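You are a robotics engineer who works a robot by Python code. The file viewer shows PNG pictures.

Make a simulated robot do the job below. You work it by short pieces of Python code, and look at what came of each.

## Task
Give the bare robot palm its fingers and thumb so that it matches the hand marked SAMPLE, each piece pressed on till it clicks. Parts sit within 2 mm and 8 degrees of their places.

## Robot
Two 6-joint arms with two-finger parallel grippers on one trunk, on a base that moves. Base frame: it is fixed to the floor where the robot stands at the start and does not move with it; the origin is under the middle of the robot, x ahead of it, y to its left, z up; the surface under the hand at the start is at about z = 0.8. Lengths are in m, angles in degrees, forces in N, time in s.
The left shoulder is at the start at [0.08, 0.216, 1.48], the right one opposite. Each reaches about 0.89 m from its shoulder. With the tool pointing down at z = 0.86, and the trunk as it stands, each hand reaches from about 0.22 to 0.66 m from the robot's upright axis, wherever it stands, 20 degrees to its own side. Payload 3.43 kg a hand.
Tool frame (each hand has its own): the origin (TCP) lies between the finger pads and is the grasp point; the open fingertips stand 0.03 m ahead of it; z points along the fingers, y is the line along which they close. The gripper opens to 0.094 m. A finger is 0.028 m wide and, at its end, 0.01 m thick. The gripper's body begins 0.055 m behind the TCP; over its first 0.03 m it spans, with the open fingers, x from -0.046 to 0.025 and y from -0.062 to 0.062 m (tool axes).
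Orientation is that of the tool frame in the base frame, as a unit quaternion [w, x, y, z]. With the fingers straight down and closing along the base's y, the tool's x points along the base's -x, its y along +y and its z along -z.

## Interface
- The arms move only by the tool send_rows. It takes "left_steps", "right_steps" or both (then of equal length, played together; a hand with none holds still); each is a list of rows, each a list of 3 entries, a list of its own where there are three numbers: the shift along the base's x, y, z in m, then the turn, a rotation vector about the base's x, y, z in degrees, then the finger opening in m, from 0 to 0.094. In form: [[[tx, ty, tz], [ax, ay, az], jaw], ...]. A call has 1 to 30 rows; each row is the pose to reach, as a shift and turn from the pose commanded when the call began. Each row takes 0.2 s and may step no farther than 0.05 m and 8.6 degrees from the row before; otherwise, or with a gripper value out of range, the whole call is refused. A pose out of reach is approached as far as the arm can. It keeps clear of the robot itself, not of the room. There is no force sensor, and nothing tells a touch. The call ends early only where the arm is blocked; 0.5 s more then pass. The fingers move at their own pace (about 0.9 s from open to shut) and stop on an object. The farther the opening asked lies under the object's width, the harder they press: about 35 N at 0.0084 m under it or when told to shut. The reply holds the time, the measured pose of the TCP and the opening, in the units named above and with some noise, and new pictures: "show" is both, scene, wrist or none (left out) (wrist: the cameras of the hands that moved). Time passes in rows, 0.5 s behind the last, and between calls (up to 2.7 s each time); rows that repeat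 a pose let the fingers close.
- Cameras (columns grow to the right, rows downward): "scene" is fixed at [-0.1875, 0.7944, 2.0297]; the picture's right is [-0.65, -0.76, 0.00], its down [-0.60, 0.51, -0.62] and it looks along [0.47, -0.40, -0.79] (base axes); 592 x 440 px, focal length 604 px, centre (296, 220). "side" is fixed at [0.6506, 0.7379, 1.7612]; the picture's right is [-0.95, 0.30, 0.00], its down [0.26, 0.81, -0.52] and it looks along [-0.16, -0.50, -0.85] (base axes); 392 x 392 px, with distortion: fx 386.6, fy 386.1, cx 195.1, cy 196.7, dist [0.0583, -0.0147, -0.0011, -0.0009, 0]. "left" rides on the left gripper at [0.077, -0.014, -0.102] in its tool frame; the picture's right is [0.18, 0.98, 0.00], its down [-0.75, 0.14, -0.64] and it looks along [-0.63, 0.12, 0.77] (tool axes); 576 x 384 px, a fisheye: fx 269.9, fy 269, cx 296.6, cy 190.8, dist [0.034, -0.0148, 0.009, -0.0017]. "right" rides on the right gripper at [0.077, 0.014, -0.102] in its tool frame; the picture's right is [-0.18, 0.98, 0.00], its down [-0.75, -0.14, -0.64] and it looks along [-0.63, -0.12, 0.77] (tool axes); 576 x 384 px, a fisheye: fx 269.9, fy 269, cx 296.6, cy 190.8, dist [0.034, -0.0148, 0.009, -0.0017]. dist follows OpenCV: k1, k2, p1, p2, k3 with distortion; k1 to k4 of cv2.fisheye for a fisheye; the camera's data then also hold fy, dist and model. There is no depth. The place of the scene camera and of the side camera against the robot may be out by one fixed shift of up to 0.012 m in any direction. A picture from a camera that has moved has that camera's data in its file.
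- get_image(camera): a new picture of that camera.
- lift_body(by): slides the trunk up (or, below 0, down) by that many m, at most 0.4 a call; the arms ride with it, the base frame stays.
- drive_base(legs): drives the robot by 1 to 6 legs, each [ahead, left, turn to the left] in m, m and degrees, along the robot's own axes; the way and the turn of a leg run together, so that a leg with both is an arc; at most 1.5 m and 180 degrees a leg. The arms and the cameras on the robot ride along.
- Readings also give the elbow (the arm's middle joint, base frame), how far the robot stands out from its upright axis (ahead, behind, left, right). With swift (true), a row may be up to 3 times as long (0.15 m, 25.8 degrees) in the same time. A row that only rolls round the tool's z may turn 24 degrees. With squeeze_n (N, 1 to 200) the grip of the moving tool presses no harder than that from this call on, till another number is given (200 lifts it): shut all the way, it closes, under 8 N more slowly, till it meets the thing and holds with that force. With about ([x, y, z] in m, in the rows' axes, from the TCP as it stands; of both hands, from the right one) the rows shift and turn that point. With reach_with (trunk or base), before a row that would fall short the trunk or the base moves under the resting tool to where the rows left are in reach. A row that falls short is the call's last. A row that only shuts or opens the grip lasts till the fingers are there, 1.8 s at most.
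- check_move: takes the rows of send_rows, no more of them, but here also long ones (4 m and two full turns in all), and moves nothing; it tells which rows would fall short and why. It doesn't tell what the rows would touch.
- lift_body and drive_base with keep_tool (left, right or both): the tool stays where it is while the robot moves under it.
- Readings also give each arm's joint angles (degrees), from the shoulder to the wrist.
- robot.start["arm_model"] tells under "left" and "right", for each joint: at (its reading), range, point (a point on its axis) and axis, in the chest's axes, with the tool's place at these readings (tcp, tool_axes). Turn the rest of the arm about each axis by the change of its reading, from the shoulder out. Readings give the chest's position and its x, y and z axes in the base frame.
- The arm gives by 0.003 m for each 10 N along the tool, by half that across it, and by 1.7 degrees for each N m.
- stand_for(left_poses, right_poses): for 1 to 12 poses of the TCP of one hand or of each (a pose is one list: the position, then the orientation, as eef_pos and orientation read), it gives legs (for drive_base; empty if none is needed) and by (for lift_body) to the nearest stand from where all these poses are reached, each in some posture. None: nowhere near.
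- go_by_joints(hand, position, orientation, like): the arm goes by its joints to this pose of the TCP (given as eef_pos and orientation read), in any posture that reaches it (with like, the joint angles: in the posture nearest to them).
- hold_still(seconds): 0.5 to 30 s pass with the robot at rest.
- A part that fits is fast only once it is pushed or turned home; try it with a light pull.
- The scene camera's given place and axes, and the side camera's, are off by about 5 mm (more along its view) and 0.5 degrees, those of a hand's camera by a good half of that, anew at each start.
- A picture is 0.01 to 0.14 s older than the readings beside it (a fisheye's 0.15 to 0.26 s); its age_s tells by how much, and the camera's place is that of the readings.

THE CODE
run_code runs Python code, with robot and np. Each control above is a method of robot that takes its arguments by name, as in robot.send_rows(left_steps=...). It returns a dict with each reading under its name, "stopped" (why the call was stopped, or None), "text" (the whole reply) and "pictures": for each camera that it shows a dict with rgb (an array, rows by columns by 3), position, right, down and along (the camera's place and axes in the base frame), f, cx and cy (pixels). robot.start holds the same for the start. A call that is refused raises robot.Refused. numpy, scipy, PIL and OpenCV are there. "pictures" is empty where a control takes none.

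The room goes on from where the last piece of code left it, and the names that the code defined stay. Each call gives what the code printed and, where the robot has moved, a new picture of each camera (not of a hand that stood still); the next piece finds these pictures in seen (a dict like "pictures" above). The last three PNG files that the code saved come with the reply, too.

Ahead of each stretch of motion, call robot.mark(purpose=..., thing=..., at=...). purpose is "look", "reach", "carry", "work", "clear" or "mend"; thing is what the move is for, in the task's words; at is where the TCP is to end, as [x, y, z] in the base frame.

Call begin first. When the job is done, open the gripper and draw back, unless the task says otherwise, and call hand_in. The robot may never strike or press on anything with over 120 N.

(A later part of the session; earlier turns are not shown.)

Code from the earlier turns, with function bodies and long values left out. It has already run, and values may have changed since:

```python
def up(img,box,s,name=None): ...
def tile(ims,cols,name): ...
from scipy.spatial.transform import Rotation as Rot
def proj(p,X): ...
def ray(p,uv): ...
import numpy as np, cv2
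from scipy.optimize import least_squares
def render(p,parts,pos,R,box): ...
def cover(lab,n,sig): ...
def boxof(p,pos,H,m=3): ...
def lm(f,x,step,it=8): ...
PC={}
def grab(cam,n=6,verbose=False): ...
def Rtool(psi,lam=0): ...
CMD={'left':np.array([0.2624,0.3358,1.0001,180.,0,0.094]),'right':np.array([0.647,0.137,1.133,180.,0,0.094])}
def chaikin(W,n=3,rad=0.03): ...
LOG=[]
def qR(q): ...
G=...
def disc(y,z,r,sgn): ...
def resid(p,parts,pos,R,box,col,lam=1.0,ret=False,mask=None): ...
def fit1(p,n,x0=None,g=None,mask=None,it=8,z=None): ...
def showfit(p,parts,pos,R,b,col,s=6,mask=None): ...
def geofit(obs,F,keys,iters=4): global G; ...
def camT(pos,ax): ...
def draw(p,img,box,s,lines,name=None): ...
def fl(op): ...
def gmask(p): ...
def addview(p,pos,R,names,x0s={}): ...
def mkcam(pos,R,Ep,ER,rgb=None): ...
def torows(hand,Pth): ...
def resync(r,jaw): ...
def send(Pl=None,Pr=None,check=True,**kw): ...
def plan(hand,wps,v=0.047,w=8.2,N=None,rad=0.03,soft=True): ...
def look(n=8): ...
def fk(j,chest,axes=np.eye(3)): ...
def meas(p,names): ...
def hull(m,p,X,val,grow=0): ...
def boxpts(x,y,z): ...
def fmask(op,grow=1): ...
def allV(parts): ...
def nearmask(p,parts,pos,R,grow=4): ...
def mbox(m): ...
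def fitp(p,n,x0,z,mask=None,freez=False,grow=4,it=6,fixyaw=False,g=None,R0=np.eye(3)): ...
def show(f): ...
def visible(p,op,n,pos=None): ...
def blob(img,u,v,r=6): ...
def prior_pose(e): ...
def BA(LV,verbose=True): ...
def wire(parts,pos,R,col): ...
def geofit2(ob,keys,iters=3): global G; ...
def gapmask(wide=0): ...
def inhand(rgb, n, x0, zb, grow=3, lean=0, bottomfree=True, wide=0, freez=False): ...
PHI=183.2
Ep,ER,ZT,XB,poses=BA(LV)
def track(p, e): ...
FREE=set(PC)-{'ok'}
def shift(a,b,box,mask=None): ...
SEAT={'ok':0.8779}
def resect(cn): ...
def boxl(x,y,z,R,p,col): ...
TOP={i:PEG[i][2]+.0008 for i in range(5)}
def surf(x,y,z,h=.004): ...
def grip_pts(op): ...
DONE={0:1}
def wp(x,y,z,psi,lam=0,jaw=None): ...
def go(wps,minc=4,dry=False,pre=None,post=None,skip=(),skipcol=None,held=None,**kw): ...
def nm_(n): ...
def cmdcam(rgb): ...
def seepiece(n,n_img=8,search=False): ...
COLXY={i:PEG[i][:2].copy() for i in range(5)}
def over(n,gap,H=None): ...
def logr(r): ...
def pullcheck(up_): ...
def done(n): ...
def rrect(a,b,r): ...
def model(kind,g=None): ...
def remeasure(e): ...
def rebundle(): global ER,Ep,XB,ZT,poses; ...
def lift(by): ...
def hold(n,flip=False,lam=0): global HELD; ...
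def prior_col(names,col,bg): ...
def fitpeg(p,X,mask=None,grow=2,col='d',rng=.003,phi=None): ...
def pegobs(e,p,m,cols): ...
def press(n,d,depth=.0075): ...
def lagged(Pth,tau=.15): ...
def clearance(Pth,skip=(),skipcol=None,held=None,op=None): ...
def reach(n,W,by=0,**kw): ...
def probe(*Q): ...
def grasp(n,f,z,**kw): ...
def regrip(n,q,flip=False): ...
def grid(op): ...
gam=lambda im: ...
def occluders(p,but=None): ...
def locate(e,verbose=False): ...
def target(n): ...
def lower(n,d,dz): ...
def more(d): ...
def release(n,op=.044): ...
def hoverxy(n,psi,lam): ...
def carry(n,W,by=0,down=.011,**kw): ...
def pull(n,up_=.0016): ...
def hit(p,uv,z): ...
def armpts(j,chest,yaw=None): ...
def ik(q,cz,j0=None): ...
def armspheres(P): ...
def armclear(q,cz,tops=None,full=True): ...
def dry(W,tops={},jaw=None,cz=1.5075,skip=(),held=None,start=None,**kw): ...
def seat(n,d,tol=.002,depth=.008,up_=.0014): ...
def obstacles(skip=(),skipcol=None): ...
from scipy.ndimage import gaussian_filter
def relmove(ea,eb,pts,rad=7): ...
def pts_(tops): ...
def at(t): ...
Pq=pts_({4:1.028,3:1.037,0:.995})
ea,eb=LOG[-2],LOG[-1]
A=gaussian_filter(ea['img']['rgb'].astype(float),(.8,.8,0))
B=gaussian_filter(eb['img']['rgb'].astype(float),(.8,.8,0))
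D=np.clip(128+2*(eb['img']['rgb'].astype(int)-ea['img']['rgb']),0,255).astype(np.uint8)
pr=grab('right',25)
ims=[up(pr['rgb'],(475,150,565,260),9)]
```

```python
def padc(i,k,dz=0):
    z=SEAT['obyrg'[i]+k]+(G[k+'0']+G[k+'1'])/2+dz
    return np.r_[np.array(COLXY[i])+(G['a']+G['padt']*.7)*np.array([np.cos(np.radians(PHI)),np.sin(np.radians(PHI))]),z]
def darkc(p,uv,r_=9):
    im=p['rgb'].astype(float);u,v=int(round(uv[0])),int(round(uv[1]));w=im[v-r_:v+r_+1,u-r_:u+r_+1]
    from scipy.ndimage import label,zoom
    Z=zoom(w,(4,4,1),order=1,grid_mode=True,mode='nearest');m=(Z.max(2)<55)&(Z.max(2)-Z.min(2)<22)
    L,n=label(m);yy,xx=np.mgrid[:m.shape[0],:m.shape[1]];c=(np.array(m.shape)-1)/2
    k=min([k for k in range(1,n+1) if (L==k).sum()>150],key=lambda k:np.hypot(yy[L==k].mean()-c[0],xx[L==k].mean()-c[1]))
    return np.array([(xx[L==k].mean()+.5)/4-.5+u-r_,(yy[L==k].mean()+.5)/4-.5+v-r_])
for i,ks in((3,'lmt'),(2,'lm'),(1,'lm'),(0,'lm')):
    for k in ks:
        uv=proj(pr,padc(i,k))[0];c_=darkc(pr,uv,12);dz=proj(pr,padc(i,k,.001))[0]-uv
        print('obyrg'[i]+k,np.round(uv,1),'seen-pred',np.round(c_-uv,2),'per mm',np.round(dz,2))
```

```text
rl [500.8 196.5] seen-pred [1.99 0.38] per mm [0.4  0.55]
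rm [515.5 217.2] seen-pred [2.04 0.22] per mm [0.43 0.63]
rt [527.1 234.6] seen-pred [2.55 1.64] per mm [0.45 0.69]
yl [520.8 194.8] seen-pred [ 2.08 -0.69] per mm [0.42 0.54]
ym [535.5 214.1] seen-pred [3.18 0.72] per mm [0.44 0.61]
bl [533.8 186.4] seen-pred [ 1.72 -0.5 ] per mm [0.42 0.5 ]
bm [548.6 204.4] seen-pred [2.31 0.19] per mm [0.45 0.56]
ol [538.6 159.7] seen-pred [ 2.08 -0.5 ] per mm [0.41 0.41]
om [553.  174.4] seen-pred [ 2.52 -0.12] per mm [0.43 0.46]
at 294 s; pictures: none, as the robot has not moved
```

```python
R_before=pr
c=CMD['left'].copy();c[2]=1.0675
robot.mark(purpose='mend',thing=nm_('yt'),at=[float(x) for x in c[:3]])
q=c.copy();q[2]=1.062
r=send(np.array([q,c,c,c]));look(10);pos,R=locate(LOG[-1],verbose=True)
pr=grab('right',20)
tile([up(pr['rgb'],(485,160,575,270),8),up(LOG[-1]['img']['rgb'],(250,70,340,210),6)],2,'a.png')
```

```text
t 294.6 cmd [  0.4106   0.1027   1.0675 273.2    -13.       0.    ] err mm [1.8 2.  0.7] rot [-0.08 -0.24 -0.24] open 0.0224 chest z 1.5082 j [-29.9, -2.5, 0.0, 121.8, 11.7, -111.5, 127.9]
Traceback (most recent call last):
  File "code149", line 5, in <module>
    r=send(np.array([q,c,c,c]));look(10);pos,R=locate(LOG[-1],verbose=True)
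                                ~~~~^^^^
  File "code19", line 15, in look
    return mkcam(e['pos'],e['R'],Ep,ER,p['rgb'])
  File "code16", line 20, in mkcam
    c=camT(pos+R@Ep,ER@R.T);c['rgb']=rgb;return c
  File "code13", line 3, in camT
    return dict(position=np.array(pos),right=ax[0],down=ax[1],along=ax[2],f=269.9,fy=269.,cx=296.6,cy=190.8,dist=A['left']['dist'],model='fisheye')
                                                                                                                 ~^^^^^^^^
IndexError: only integers, slices (`:`), ellipsis (`...`), numpy.newaxis (`None`) and integer or boolean arrays are valid indices
at 295 s; pictures: scene, left, side
```

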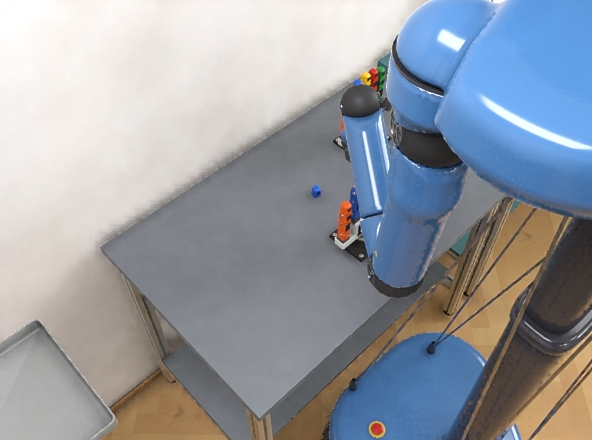

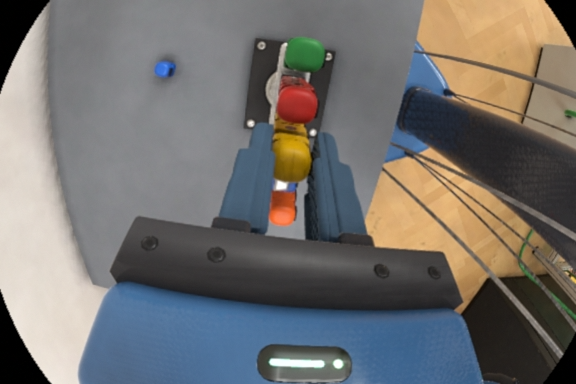

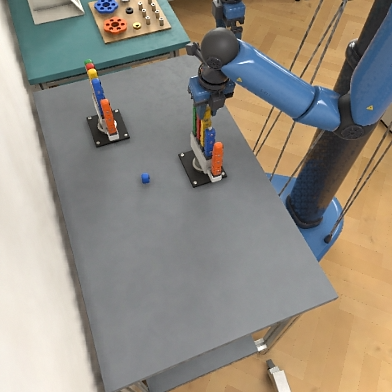

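```python
A={'left':{'dist':np.array([0.034,-0.0148,0.009,-0.0017])}}
import dis,types
def gl_(co):
    s=set(i.argval for i in dis.get_instructions(co) if i.opname=='LOAD_GLOBAL')
    for k in co.co_consts:
        if isinstance(k,types.CodeType):s|=gl_(k)
    return s
seen_=set();todo=['look','locate','target','press','pull','release','reach','grasp','hold','carry','done','more','lift','lower','seat','dry','relmove']
while todo:
    n_=todo.pop()
    if n_ in seen_ or n_ not in globals():continue
    seen_.add(n_);v=globals()[n_]
    if isinstance(v,types.FunctionType) and v.__globals__ is globals():todo+=list(gl_(v.__code__))
print([n_ for n_ in seen_ if not callable(globals()[n_])])
look(10);pos,R=locate(LOG[-1],verbose=True)
pr=grab('right',20)
tile([up(pr['rgb'],(485,160,575,270),8),up(LOG[-1]['img']['rgb'],(250,70,340,210),6)],2,'a.png')
```

```text
['CMDR', 'G', 'BODY', 'PC', 'AM', 'RC', 'COLXY', 'LOG', 'TOP', 'PEG', 'ER', 'CMD', 'Ep', 'SEATXY', 'Image', 'COL', 'XB', 'cv2', 'robot', 'KIND', 'SS', 'SEAT', 'FREE', 'PHI', 'E0R', 'A', 'HELD', 'NAME', 'E0p', 'COLI', 'ZT', 'np', 'DONE']
located [0.4124 0.1049 1.0684] minus cmd [1.78 2.17 0.91] ['bt', 'S3'] rms 0.19
at 295 s; pictures: a.png
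```

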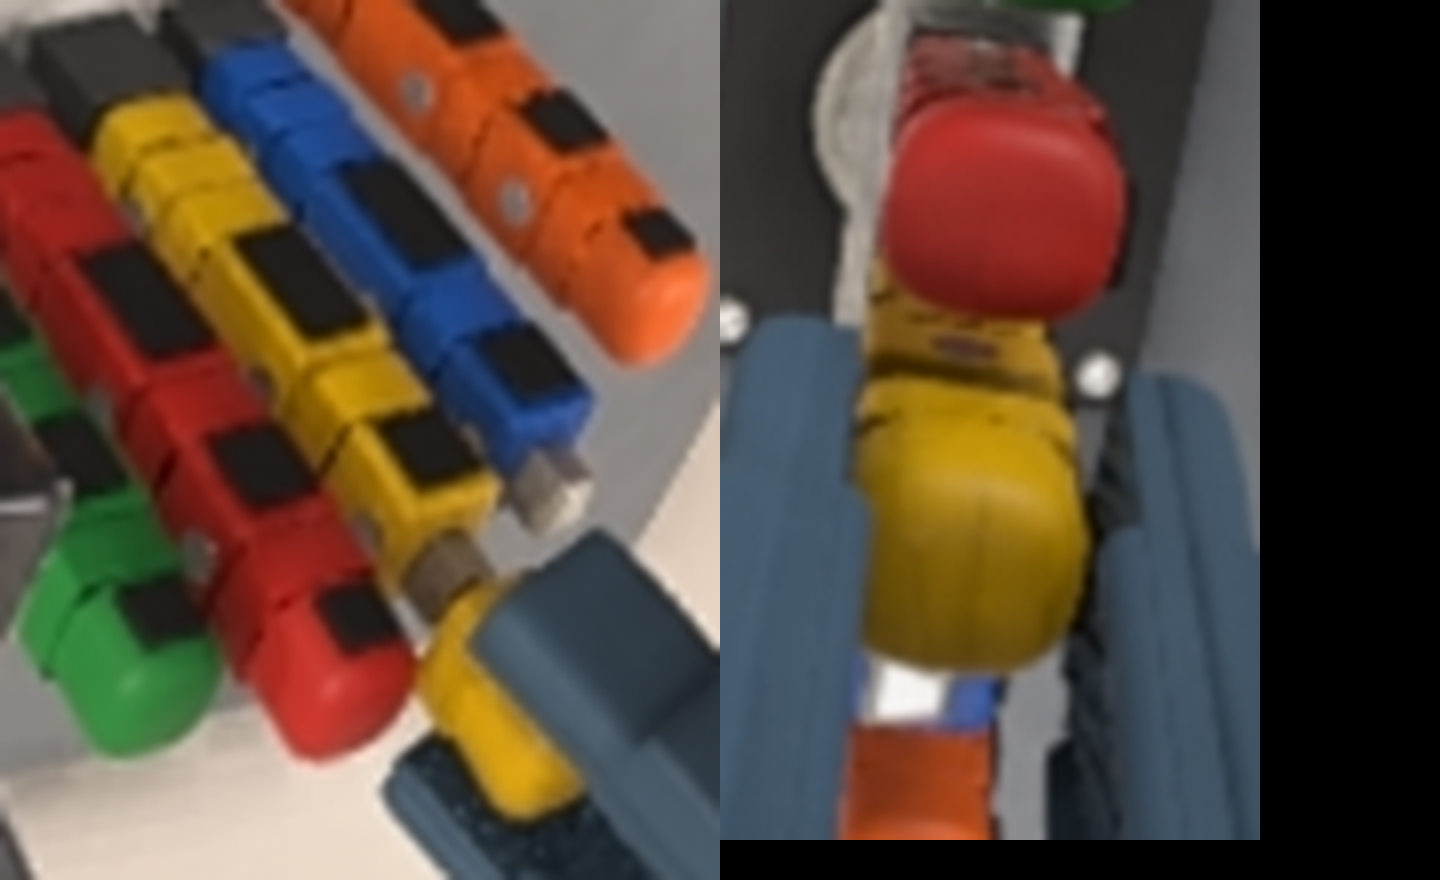

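```python
a_=gaussian_filter(R_before['rgb'].astype(float),(.7,.7,0));b_=gaussian_filter(pr['rgb'].astype(float),(.7,.7,0))
for i,ks in((3,'lmt'),(2,'lm'),(1,'lm')):
    for k in ks:
        c_=darkc(pr,proj(pr,padc(i,k))[0]+[2,0],12);u,v=int(round(c_[0])),int(round(c_[1]))
        print('obyrg'[i]+k,np.round(c_,2),np.round(c_-darkc(R_before,c_,12),2),np.round(shift(a_,b_,(u-5,v-6,u+5,v+5)),2))
o=target('yt')
```

```text
rl [502.78 197.07] [-0.04  0.2 ] [-0.01  0.03]
rm [517.49 217.67] [-0.1   0.23] [-0.06  0.14]
rt [529.83 236.5 ] [0.16 0.24] [-0.65  0.07]
yl [522.78 194.27] [-0.09  0.18] [0.01 0.31]
ym [538.93 214.42] [ 0.29 -0.4 ] [0.01 0.01]
bl [535.36 186.01] [-0.16  0.13] [-0.02  0.19]
bm [550.69 204.67] [-0.23  0.07] [-0.14  0.05]
slip in hand mm [-0.19  0.55] opening 0.0224
located [0.4123 0.1049 1.0685] minus cmd [1.78 2.18 1.04] ['bt', 'S3'] rms 0.25
needed shift mm {'map': [-0.39, 0.89]} gap 0.006
at 295 s; pictures: b.png
```

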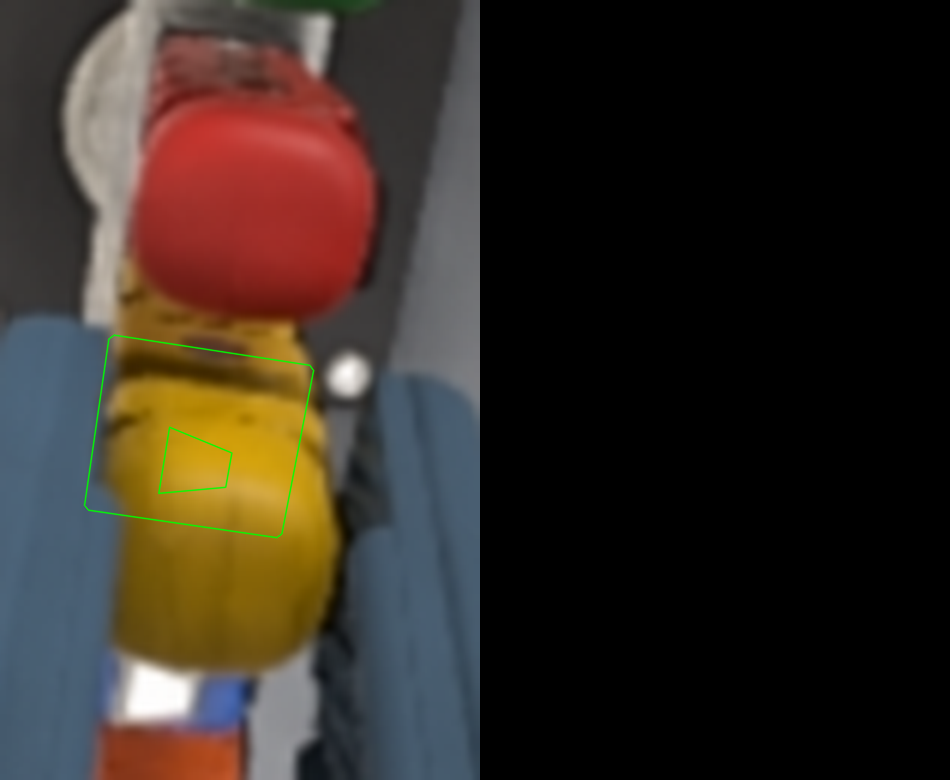

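```python
r=seat('yt',(-.3,.7),depth=.0085,up_=.0013)
```

```text
clearance {'col3': -1.4, 'col1': 11.9, 'peg1': 14.3, 'col4': 28.0}
t 295.9 cmd [  0.4103   0.1025   1.0434 273.2    -13.       0.    ] err mm [ 2.2  4.  10.6] rot [-0.3  -0.81 -0.17] open 0.0224 chest z 1.5091 j [-29.7, -3.6, 0.0, 119.8, 11.4, -108.1, 126.9]
located [0.4127 0.106  1.053 ] minus cmd [2.36 3.55 9.62] ['bt', 'S3', 'Q1'] rms 0.69
slip in hand [-0.06  0.58] underside at [0.4144 0.1026 1.018 ] expected z 1.0179 force ~ 28.6
t 296.9 cmd [  0.4103   0.1036   1.0539 273.2    -13.       0.    ] err mm [ 2.9  2.  -0.5] rot [-0.24 -0.22 -0.08] open 0.0224 chest z 1.5084 j [-29.6, -3.5, 0.0, 120.1, 11.6, -108.7, 127.3]
located [0.4131 0.1056 1.0535] minus cmd [ 2.83  2.09 -0.42] ['bt', 'S3', 'Q1'] rms 0.51
hand rose mm 0.46 of 1.3  picture shift below/held [-0.09  0.03] [0.01 0.  ]
fk rise 1.4 reading rise -0.6
at 297 s; pictures: scene, left, side, a.png
```

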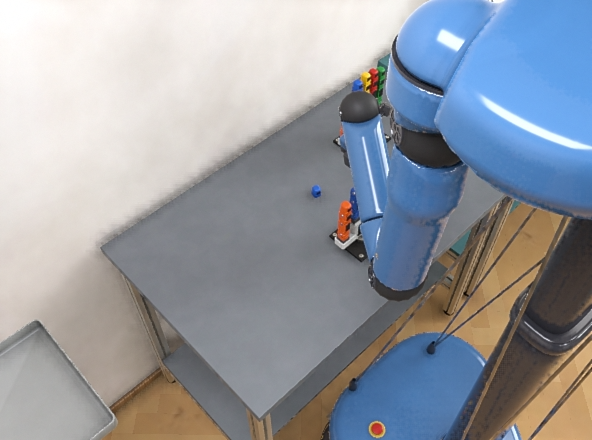

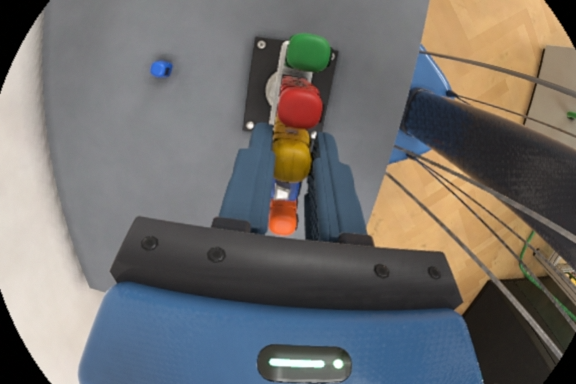

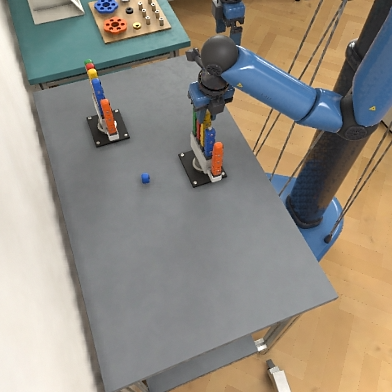

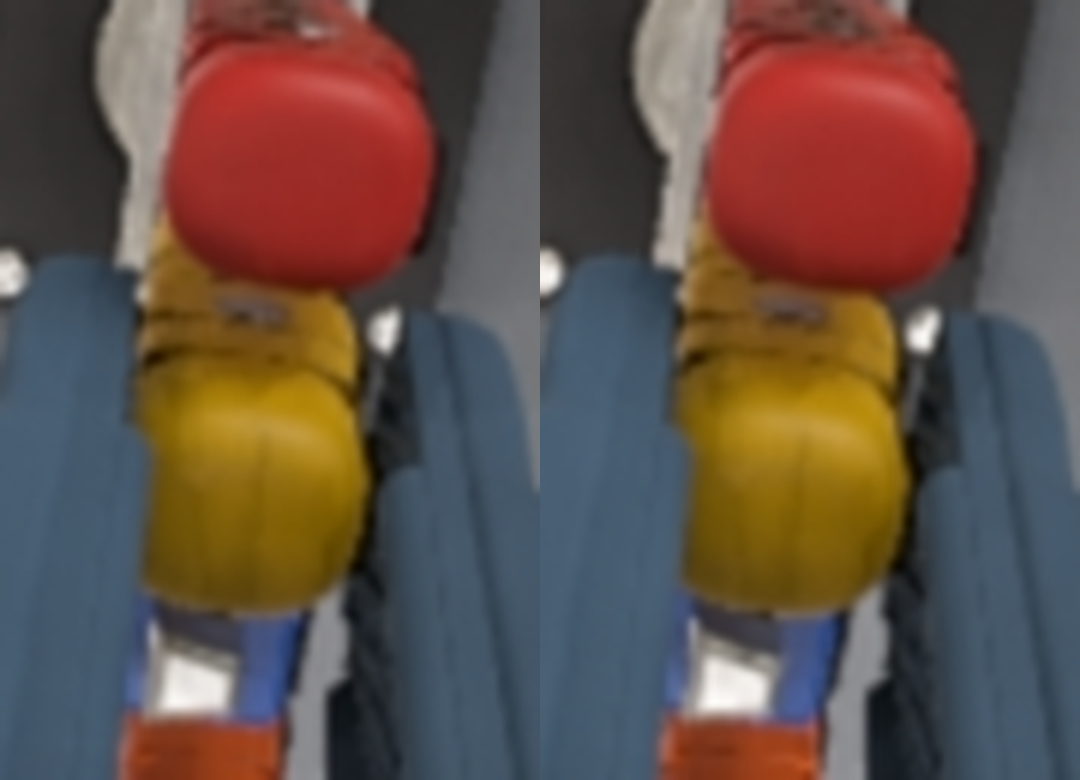

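```python
from scipy.ndimage import map_coordinates
def relmove2(ea,eb,tops,verbose=True):
    pos,R=ea['P'];p=mkcam(pos,R,Ep,ER,ea['img']['rgb'])
    Ia=gaussian_filter(ea['img']['rgb'].astype(float),(.9,.9,0));Ib=gaussian_filter(eb['img']['rgb'].astype(float),(.9,.9,0))
    fm=(fmask(.046)*fmask(.022))>0;fm[120:240,262:322]=False
    fm=cv2.erode(fm.astype(np.uint8),np.ones((7,7),np.uint8))>0
    Z=np.full(fm.shape,np.nan)
    def paint(X,z,grow):
        m=np.zeros(fm.shape,np.uint8);uv=proj(p,X);cv2.fillConvexPoly(m,cv2.convexHull(np.round(uv).astype(np.int32)),1)
        if grow:m=cv2.dilate(m,np.ones((2*grow+1,)*2,np.uint8))
        Z[m>0]=z
    S_=np.array([XB[n] for n in('S0','S1','S2','S3')]);paint(S_,S_[:,2].mean(),12)
    paint(S_+[.2435,-.2335,0],S_[:,2].mean(),6)
    paint(np.array([[.60,-.22,.83],[.70,-.22,.83],[.70,-.04,.83],[.60,-.04,.83],[.64,-.22,1.04],[.68,-.22,1.04],[.68,-.04,1.04],[.64,-.04,1.04]]),np.nan,2)
    for n in FREE:paint(np.array([np.r_[PC[n][:2],.815]]*3),.815,13)
    for i in range(5):paint(boxpts([-.016,.016],[-.016,.016],[-.22,0])+np.r_[COLXY[i],TOP[i]],np.nan,1)
    for i,(t,hs) in sorted(tops.items(),key=lambda t:t[1][0]):paint(boxpts([-hs,hs],[-hs,hs],[0,0])+np.r_[COLXY[i],t],t,2)
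    gr=np.hypot(*np.gradient(Ia.mean(2)))+.5*np.hypot(*np.gradient(Ia[...,0]-Ia[...,1]))
    vv,uu=np.nonzero(fm&~np.isnan(Z)&(gr>2.5));uv=np.c_[uu,vv].astype(float);dr_=ray(p,uv);X=p['position']+dr_*((Z[vv,uu]-p['position'][2])/dr_[:,2])[:,None]
    u0=proj(p,X)
    def res(d):
        c=mkcam(pos+d[:3],Rot.from_rotvec(d[3:6]).as_matrix()@R,Ep,ER);w=proj(c,X)-u0+uv
        return np.r_[((np.stack([map_coordinates(Ib[...,k],[w[:,1],w[:,0]],order=1) for k in range(3)],1)*(1+d[6])-Ia[vv,uu])/3).ravel(),d[3:6]/np.radians(.3),d[:3]/.003]
    s=least_squares(res,np.zeros(7),x_scale=.001,loss='soft_l1',diff_step=None,jac=lambda d:np.stack([(res(d+1e-5*e_)-res(d-1e-5*e_))/2e-5 for e_ in np.eye(7)],1))
    if verbose:print('px',len(uu),'near',int((Z[vv,uu]>.9).sum()),'move mm',np.round(s.x[:3]*1000,2),'rot',np.round(np.degrees(s.x[3:6]),2),'rms',round(float(np.sqrt(np.mean(s.fun**2))),2))
    return s.x
tp={4:(1.024,.0105),3:(1.033,.0105)}
k=at(293.7);print('first try');relmove2(LOG[k-1],LOG[k],tp)
print('now');d=relmove2(LOG[-2],LOG[-1],tp)
```

```text
first try
px 3731 near 2134 move mm [-0.18 -0.98  2.3 ] rot [-0.11  0.25 -0.09] rms 1.39
now
px 3785 near 2171 move mm [-0.1  -0.15 -0.6 ] rot [0.06 0.12 0.14] rms 1.35
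at 297 s; pictures: none, as the robot has not moved
```

```python
done('yt');release('yt')
d=relmove2(LOG[-2],LOG[-1],tp);print('pull was',(LOG[-2]['cmd'][2]-LOG[-1]['cmd'][2]+d[2])*1000)
print(LOG[-1]['P'][0])
```

```text
column 2 top 1.044 [('yk', True, array([0.4139, 0.1025])), ('yl', True, array([0.4135, 0.1027])), ('ym', True, array([0.4135, 0.1027])), ('yt', True, array([0.4144, 0.1026]))]
t 297.8 cmd [  0.4103   0.1034   1.0521 273.2    -13.       0.044 ] err mm [3.4 4.3 1.9] rot [-0.31 -0.31 -0.15] open 0.0442 chest z 1.5085 j [-29.5, -3.6, 0.0, 120.2, 11.6, -108.6, 127.0]
free offset [3.14 3.53 2.12] ['bt', 'S3'] -> the pull was mm 2.53
px 3840 near 2175 move mm [0.09 1.36 0.33] rot [-0.23 -0.13 -0.06] rms 1.46
pull was 2.1309855136388083
[0.4134 0.1069 1.0542]
at 298 s; pictures: scene, left, side
```

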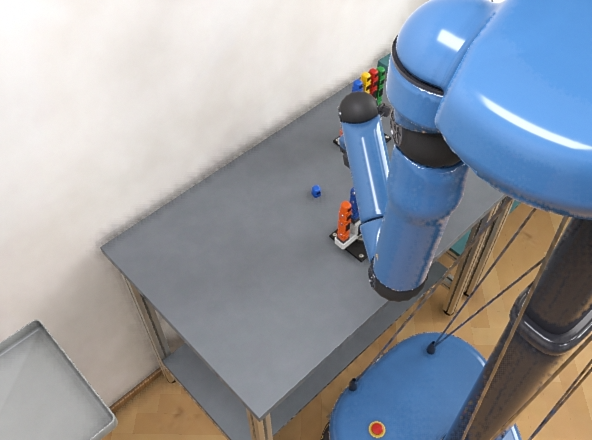

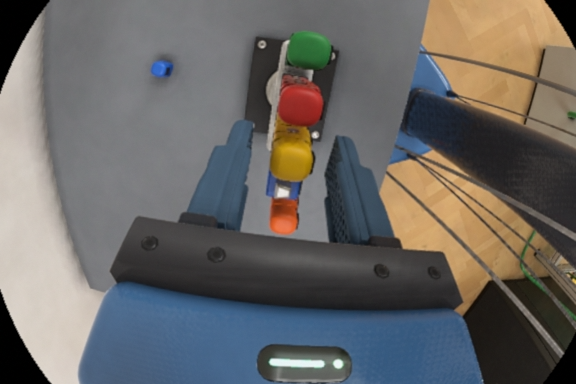

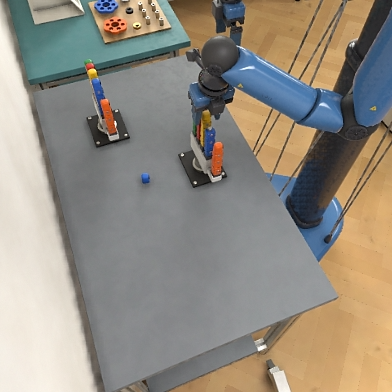

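```python
Wr=[wp(.4115,.0727,1.048,273.2,-6,.044)]
robot.mark(purpose='reach',thing=nm_('rt'),at=[.4115,.0727,1.048])
r=go(Wr,minc=4)
look(10);pos,R=locate(LOG[-1],verbose=True)
p_=mkcam(pos,R,Ep,ER,LOG[-1]['img']['rgb'])
q_=fitp(p_,'rt',np.r_[COLXY[3],PHI],SEAT['rt'],fmask(.044),grow=0,fixyaw=True);print('red tip at',q_['x'],'rel TCP mm',np.round((q_['pos']-pos)*1000,1))
tile([up(p_['rgb'],(235,70,350,210),5),show(q_)],2,'a.png')
```

```text
rows 4 clearance {'col2': 6.0, 'col3': 6.0, 'col4': 6.1, 'col1': 16.5}
t 299.0 cmd [  0.4115   0.0727   1.048  273.2     -6.       0.044 ] err mm [ 1.7  3.3 -0.1] rot [-0.07 -0.25 -0.1 ] open 0.0442 chest z 1.5085 j [-37.4, 1.4, 0.0, 114.4, 4.9, -111.5, 132.5]
located [0.4133 0.0751 1.0492] minus cmd [1.83 2.4  1.19] ['bt', 'S2', 'S3'] rms 0.46
red tip at [  0.4146   0.0746 183.2   ] rel TCP mm [  1.3  -0.5 -35.9]
at 299 s; pictures: scene, left, side, a.png
```

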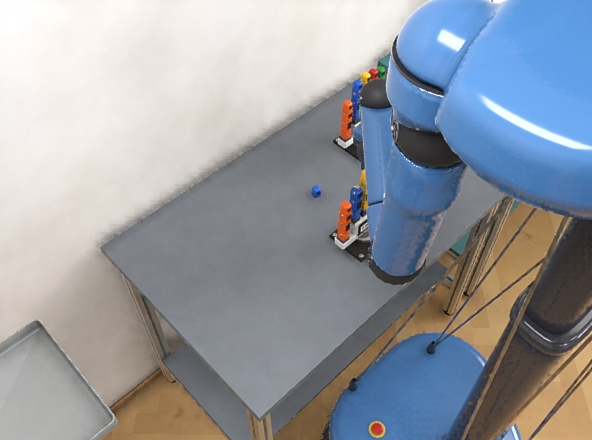

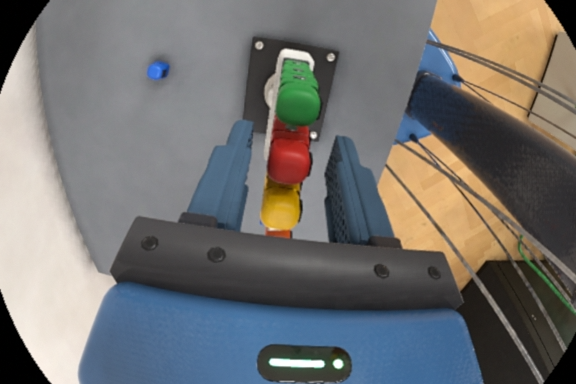

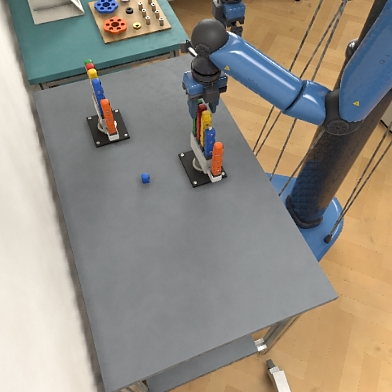

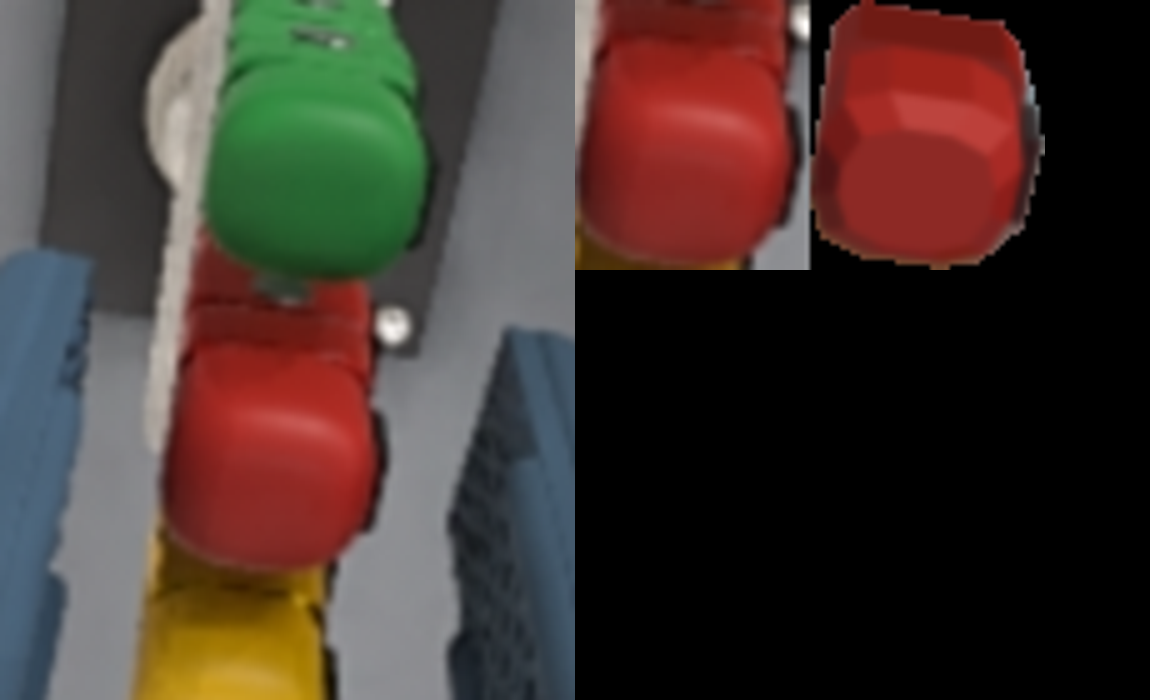

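```python
c=CMD['left'].copy();c[0]+=.0003;c[5]=0
robot.mark(purpose='work',thing=nm_('rt'),at=[float(c[0]),float(c[1]),float(c[2]+.0017)])
r=send(np.array([c]));look(10);e0=LOG[-1];e0['P']=(LOG[-2]['P'][0].copy(),LOG[-2]['P'][1].copy())
tp={4:(1.024,.0105),2:(1.038,.0105)}
relmove2(LOG[-2],LOG[-1],tp);pr0=grab('right',16)
if not r['stopped'] and .0205<e0['op']<.0245:
    q=c.copy();q[2]+=.0017
    r=send(np.array([q,q,q,q]));look(10);d=relmove2(e0,LOG[-1],tp);pr1=grab('right',16)
    tile([up(e0['img']['rgb'],(250,80,340,210),6),up(LOG[-1]['img']['rgb'],(250,80,340,210),6)],2,'a.png')
    tile([up(pr0['rgb'],(485,190,565,270),7),up(pr1['rgb'],(485,190,565,270),7)],2,'b.png')
```

```text
t 299.9 cmd [  0.4118   0.0727   1.048  273.2     -6.       0.    ] err mm [ 2.9  3.4 -0.2] rot [-0.07 -0.25 -0.1 ] open 0.0222 chest z 1.5085 j [-37.4, 1.5, 0.0, 114.3, 4.9, -111.6, 132.5]
px 3448 near 1024 move mm [ 0.57 -0.07 -0.67] rot [ 0.06 -0.08 -0.01] rms 1.2
t 300.8 cmd [  0.4118   0.0727   1.0497 273.2     -6.       0.    ] err mm [2.7 1.1 2.1] rot [-0.15 -0.33 -0.1 ] open 0.0222 chest z 1.5085 j [-37.4, 1.7, 0.0, 114.7, 4.9, -112.1, 132.5]
px 3459 near 1044 move mm [ 0.18 -0.11  3.09] rot [-0.06 -0.05  0.  ] rms 1.16
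at 301 s; pictures: scene, left, side, a.png, b.png
```

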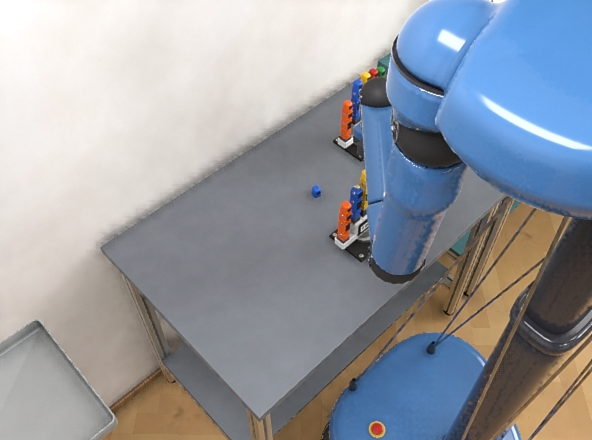

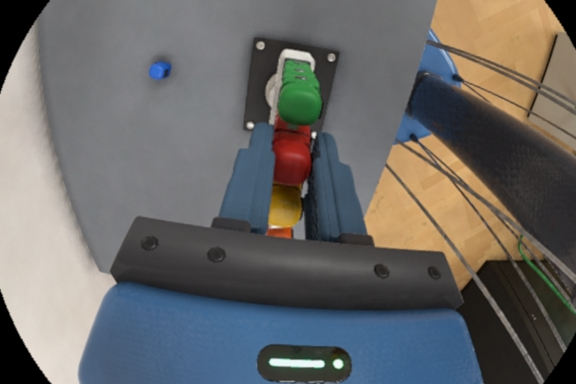

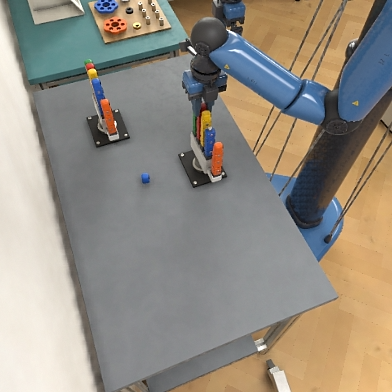

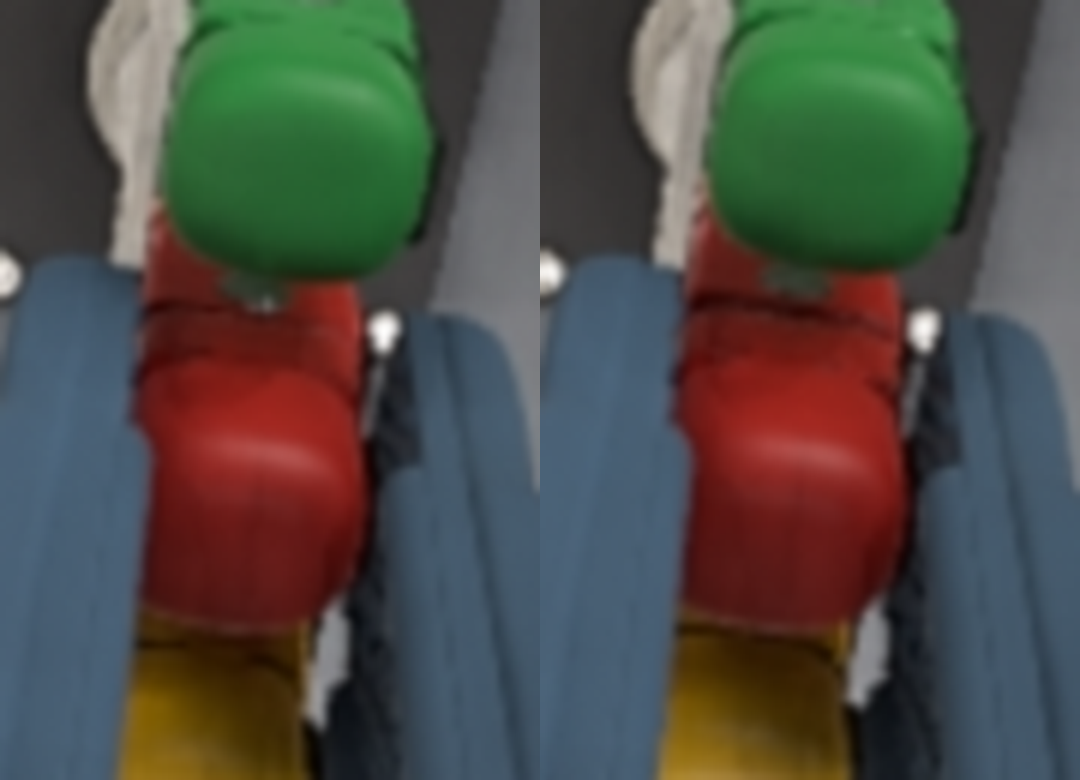

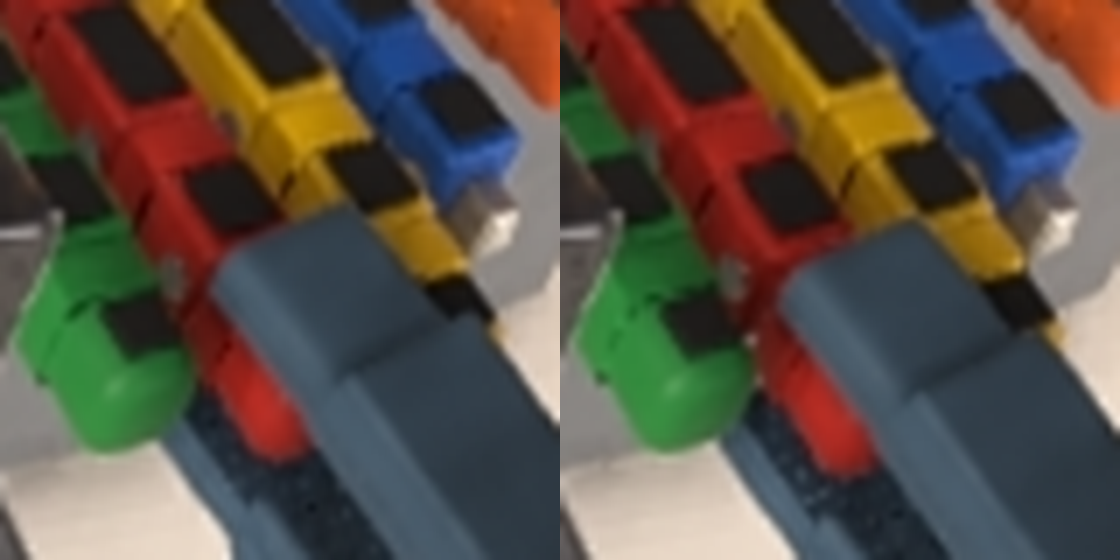

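```python
xh=np.array([-.0014,-.001,90.])
HELD=dict(n='rt',h=Rtool(180,-6).T@np.r_[xh[:2],-.0354],zb=.0354,flip=True,lam=-6,x=xh,x0=xh,rgb=e0['img']['rgb'])
TOP[3]=1.0232;DONE[3]=3
c=CMD['left'].copy();c[2]=1.0605
robot.mark(purpose='mend',thing=nm_('rt'),at=[float(x) for x in c[:3]])
q=c.copy();q[2]=1.055
r=send(np.array([q,c,c,c]));o=target('rt')
d=relmove2(e0,LOG[-1],tp)
pr=grab('right',16);up(pr['rgb'],(485,190,565,280),8,'a.png')
```

```text
t 301.7 cmd [  0.4118   0.0727   1.0605 273.2     -6.       0.    ] err mm [2.5 3.1 1.5] rot [-0.07 -0.25 -0.1 ] open 0.0222 chest z 1.5085 j [-37.3, 2.3, 0.0, 115.9, 5.0, -114.1, 132.7]
slip in hand mm [0.93 0.52] opening 0.0222
located [0.4144 0.0751 1.0628] minus cmd [2.61 2.39 2.29] ['bt', 'S2', 'S3'] rms 0.43
needed shift mm {'map': [-0.7, -0.15], 'body': [-0.47, 1.27]} gap 0.0042
px 3459 near 1044 move mm [ 0.15  0.16 13.95] rot [-0.04 -0.01  0.05] rms 1.42
at 302 s; pictures: scene, left, side, b.png, a.png
```

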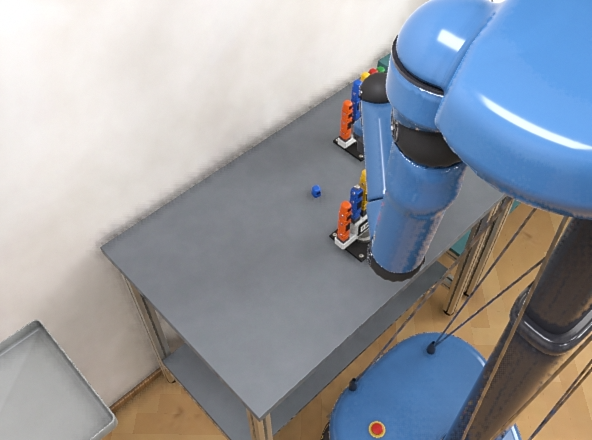

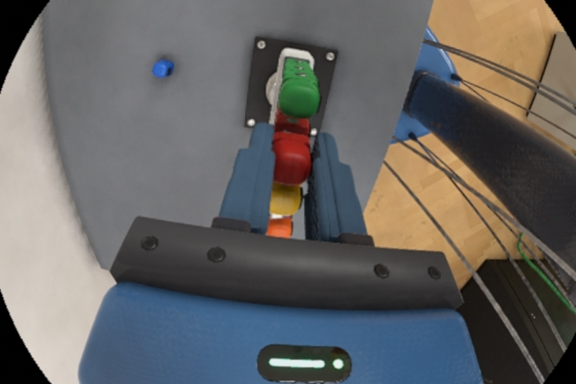

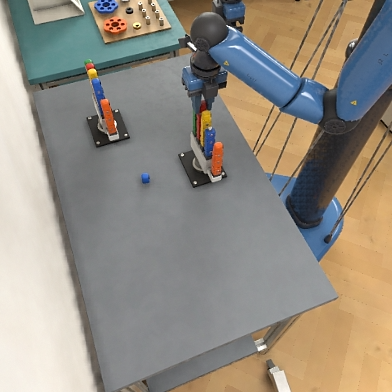

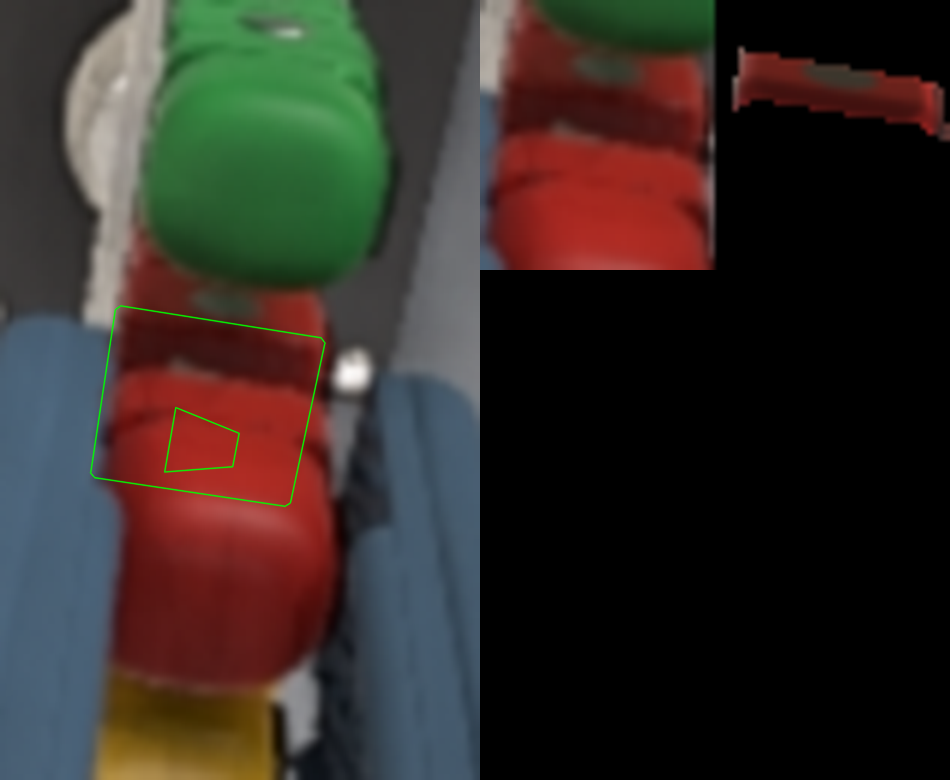

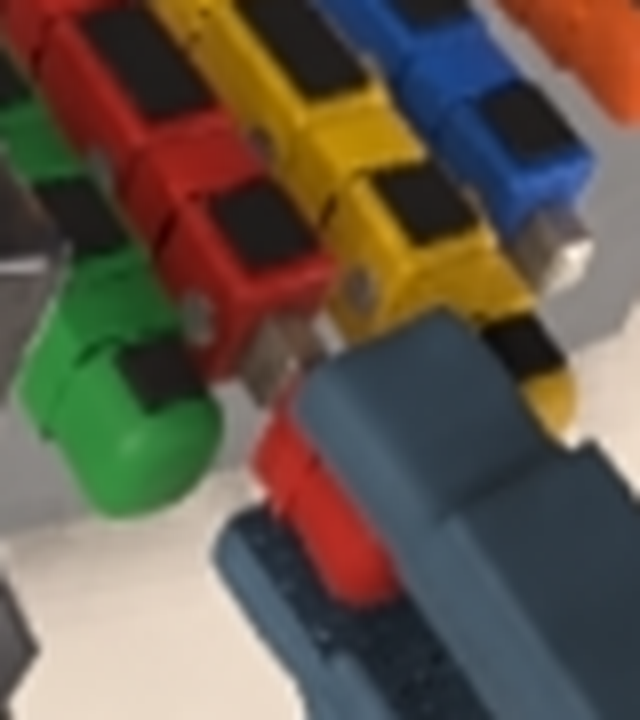

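```python
r=press('rt',(-.15,-.05),depth=.0076);ep=LOG[-1]
d=relmove2(e0,ep,tp)
if not r['stopped'] and abs(d[2])<.0012:
    c=CMD['left'].copy();c[:2]=HELD['xy'];c[2]=1.0483
    robot.mark(purpose='work',thing=nm_('rt'),at=[float(x) for x in c[:3]])
    q=c.copy();q[2]=1.0462
    r=send(np.array([q,c,c,c,c]));look(10);locate(LOG[-1],verbose=True);d=relmove2(ep,LOG[-1],tp)
    tile([up(ep['img']['rgb'],(250,80,340,210),6),up(LOG[-1]['img']['rgb'],(250,80,340,210),6)],2,'a.png')
```

```text
clearance {'col4': 1.1, 'col2': 5.6, 'col1': 37.8, 'peg1': 41.3}
t 303.0 cmd [  0.4117   0.0723   1.0391 273.2     -6.       0.    ] err mm [2.2 3.6 9.1] rot [-0.23 -0.57  0.07] open 0.0222 chest z 1.5091 j [-37.4, 1.6, 0.0, 114.0, 4.7, -111.1, 132.4]
located [0.4134 0.075  1.0488] minus cmd [1.77 2.7  9.68] ['bt', 'S2', 'S3'] rms 0.35
slip in hand [1.31 0.41] underside at [0.4149 0.0735 1.0134] expected z 1.0136 force ~ 24.6
px 3459 near 1044 move mm [ 0.06 -0.23  0.32] rot [-0.07 -0.13  0.03] rms 1.0
t 304.1 cmd [  0.4117   0.0727   1.0483 273.2     -6.       0.    ] err mm [2.3 3.6 0. ] rot [-0.31 -0.49  0.07] open 0.0222 chest z 1.5087 j [-37.4, 1.3, 0.0, 114.6, 4.8, -111.3, 132.5]
located [0.414  0.0753 1.0491] minus cmd [2.39 2.69 0.79] ['bt', 'S2', 'S3'] rms 0.36
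px 3427 near 1032 move mm [-0.02  0.21  0.05] rot [-0.06 -0.08  0.01] rms 0.68
at 304 s; pictures: scene, left, side, a.png
```

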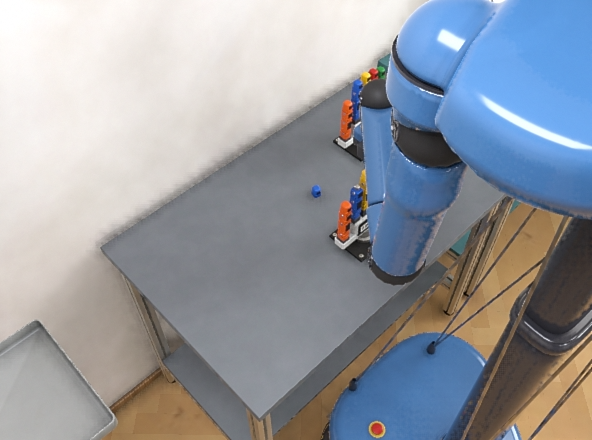

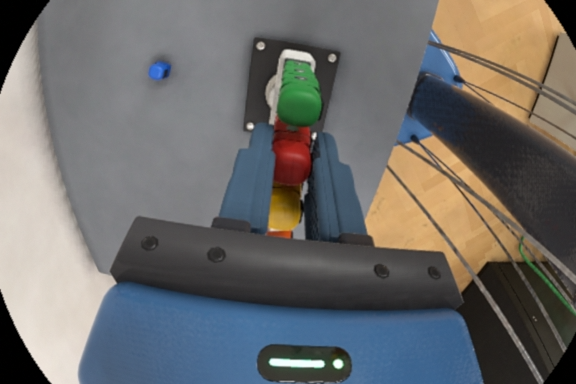

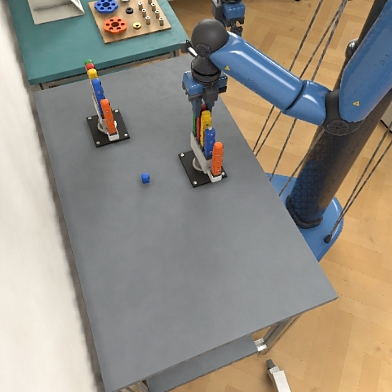

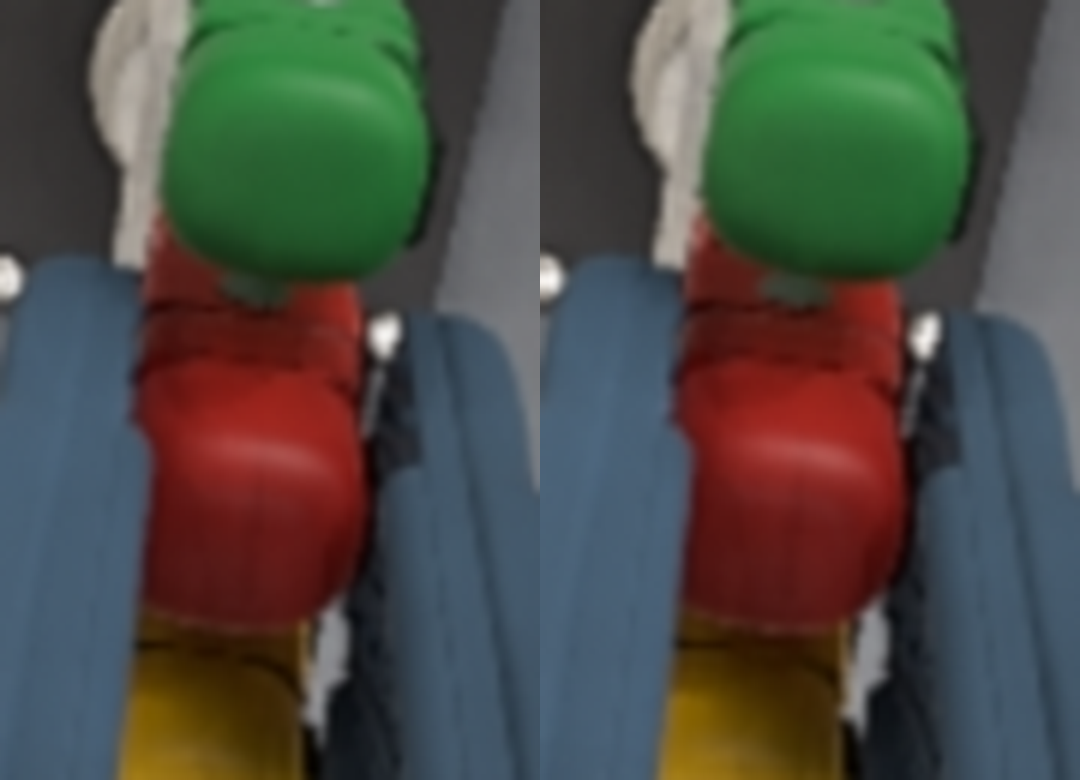

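```python
def release2(n,tp,op=.044):
    pe=LOG[-1];c=CMD['left'].copy();c[5]=op
    robot.mark(purpose='clear',thing=nm_(n),at=[float(x) for x in c[:3]])
    r=send(np.array([c]));look(10);locate(LOG[-1],verbose=True);d=relmove2(pe,LOG[-1],tp);print('pull was mm',round(d[2]*1000,2));return r
r=release2('rt',tp)
pr=grab('right',16);tile([up(pr['rgb'],(485,190,565,280),8),up(LOG[-1]['img']['rgb'],(235,70,350,210),5)],2,'a.png')
```

```text
t 304.9 cmd [  0.4117   0.0727   1.0483 273.2     -6.       0.044 ] err mm [2.3 3.7 0.4] rot [ 0.08 -0.08 -0.11] open 0.0444 chest z 1.5087 j [-37.4, 1.6, 0.0, 114.2, 4.8, -111.9, 132.5]
located [0.4143 0.0749 1.049 ] minus cmd [2.63 2.3  0.69] ['bt', 'S2', 'S3'] rms 0.19
px 3537 near 1065 move mm [-0.14  0.19 -0.7 ] rot [ 0.32  0.35 -0.01] rms 1.05
pull was mm -0.7
at 305 s; pictures: scene, left, side, a.png
```

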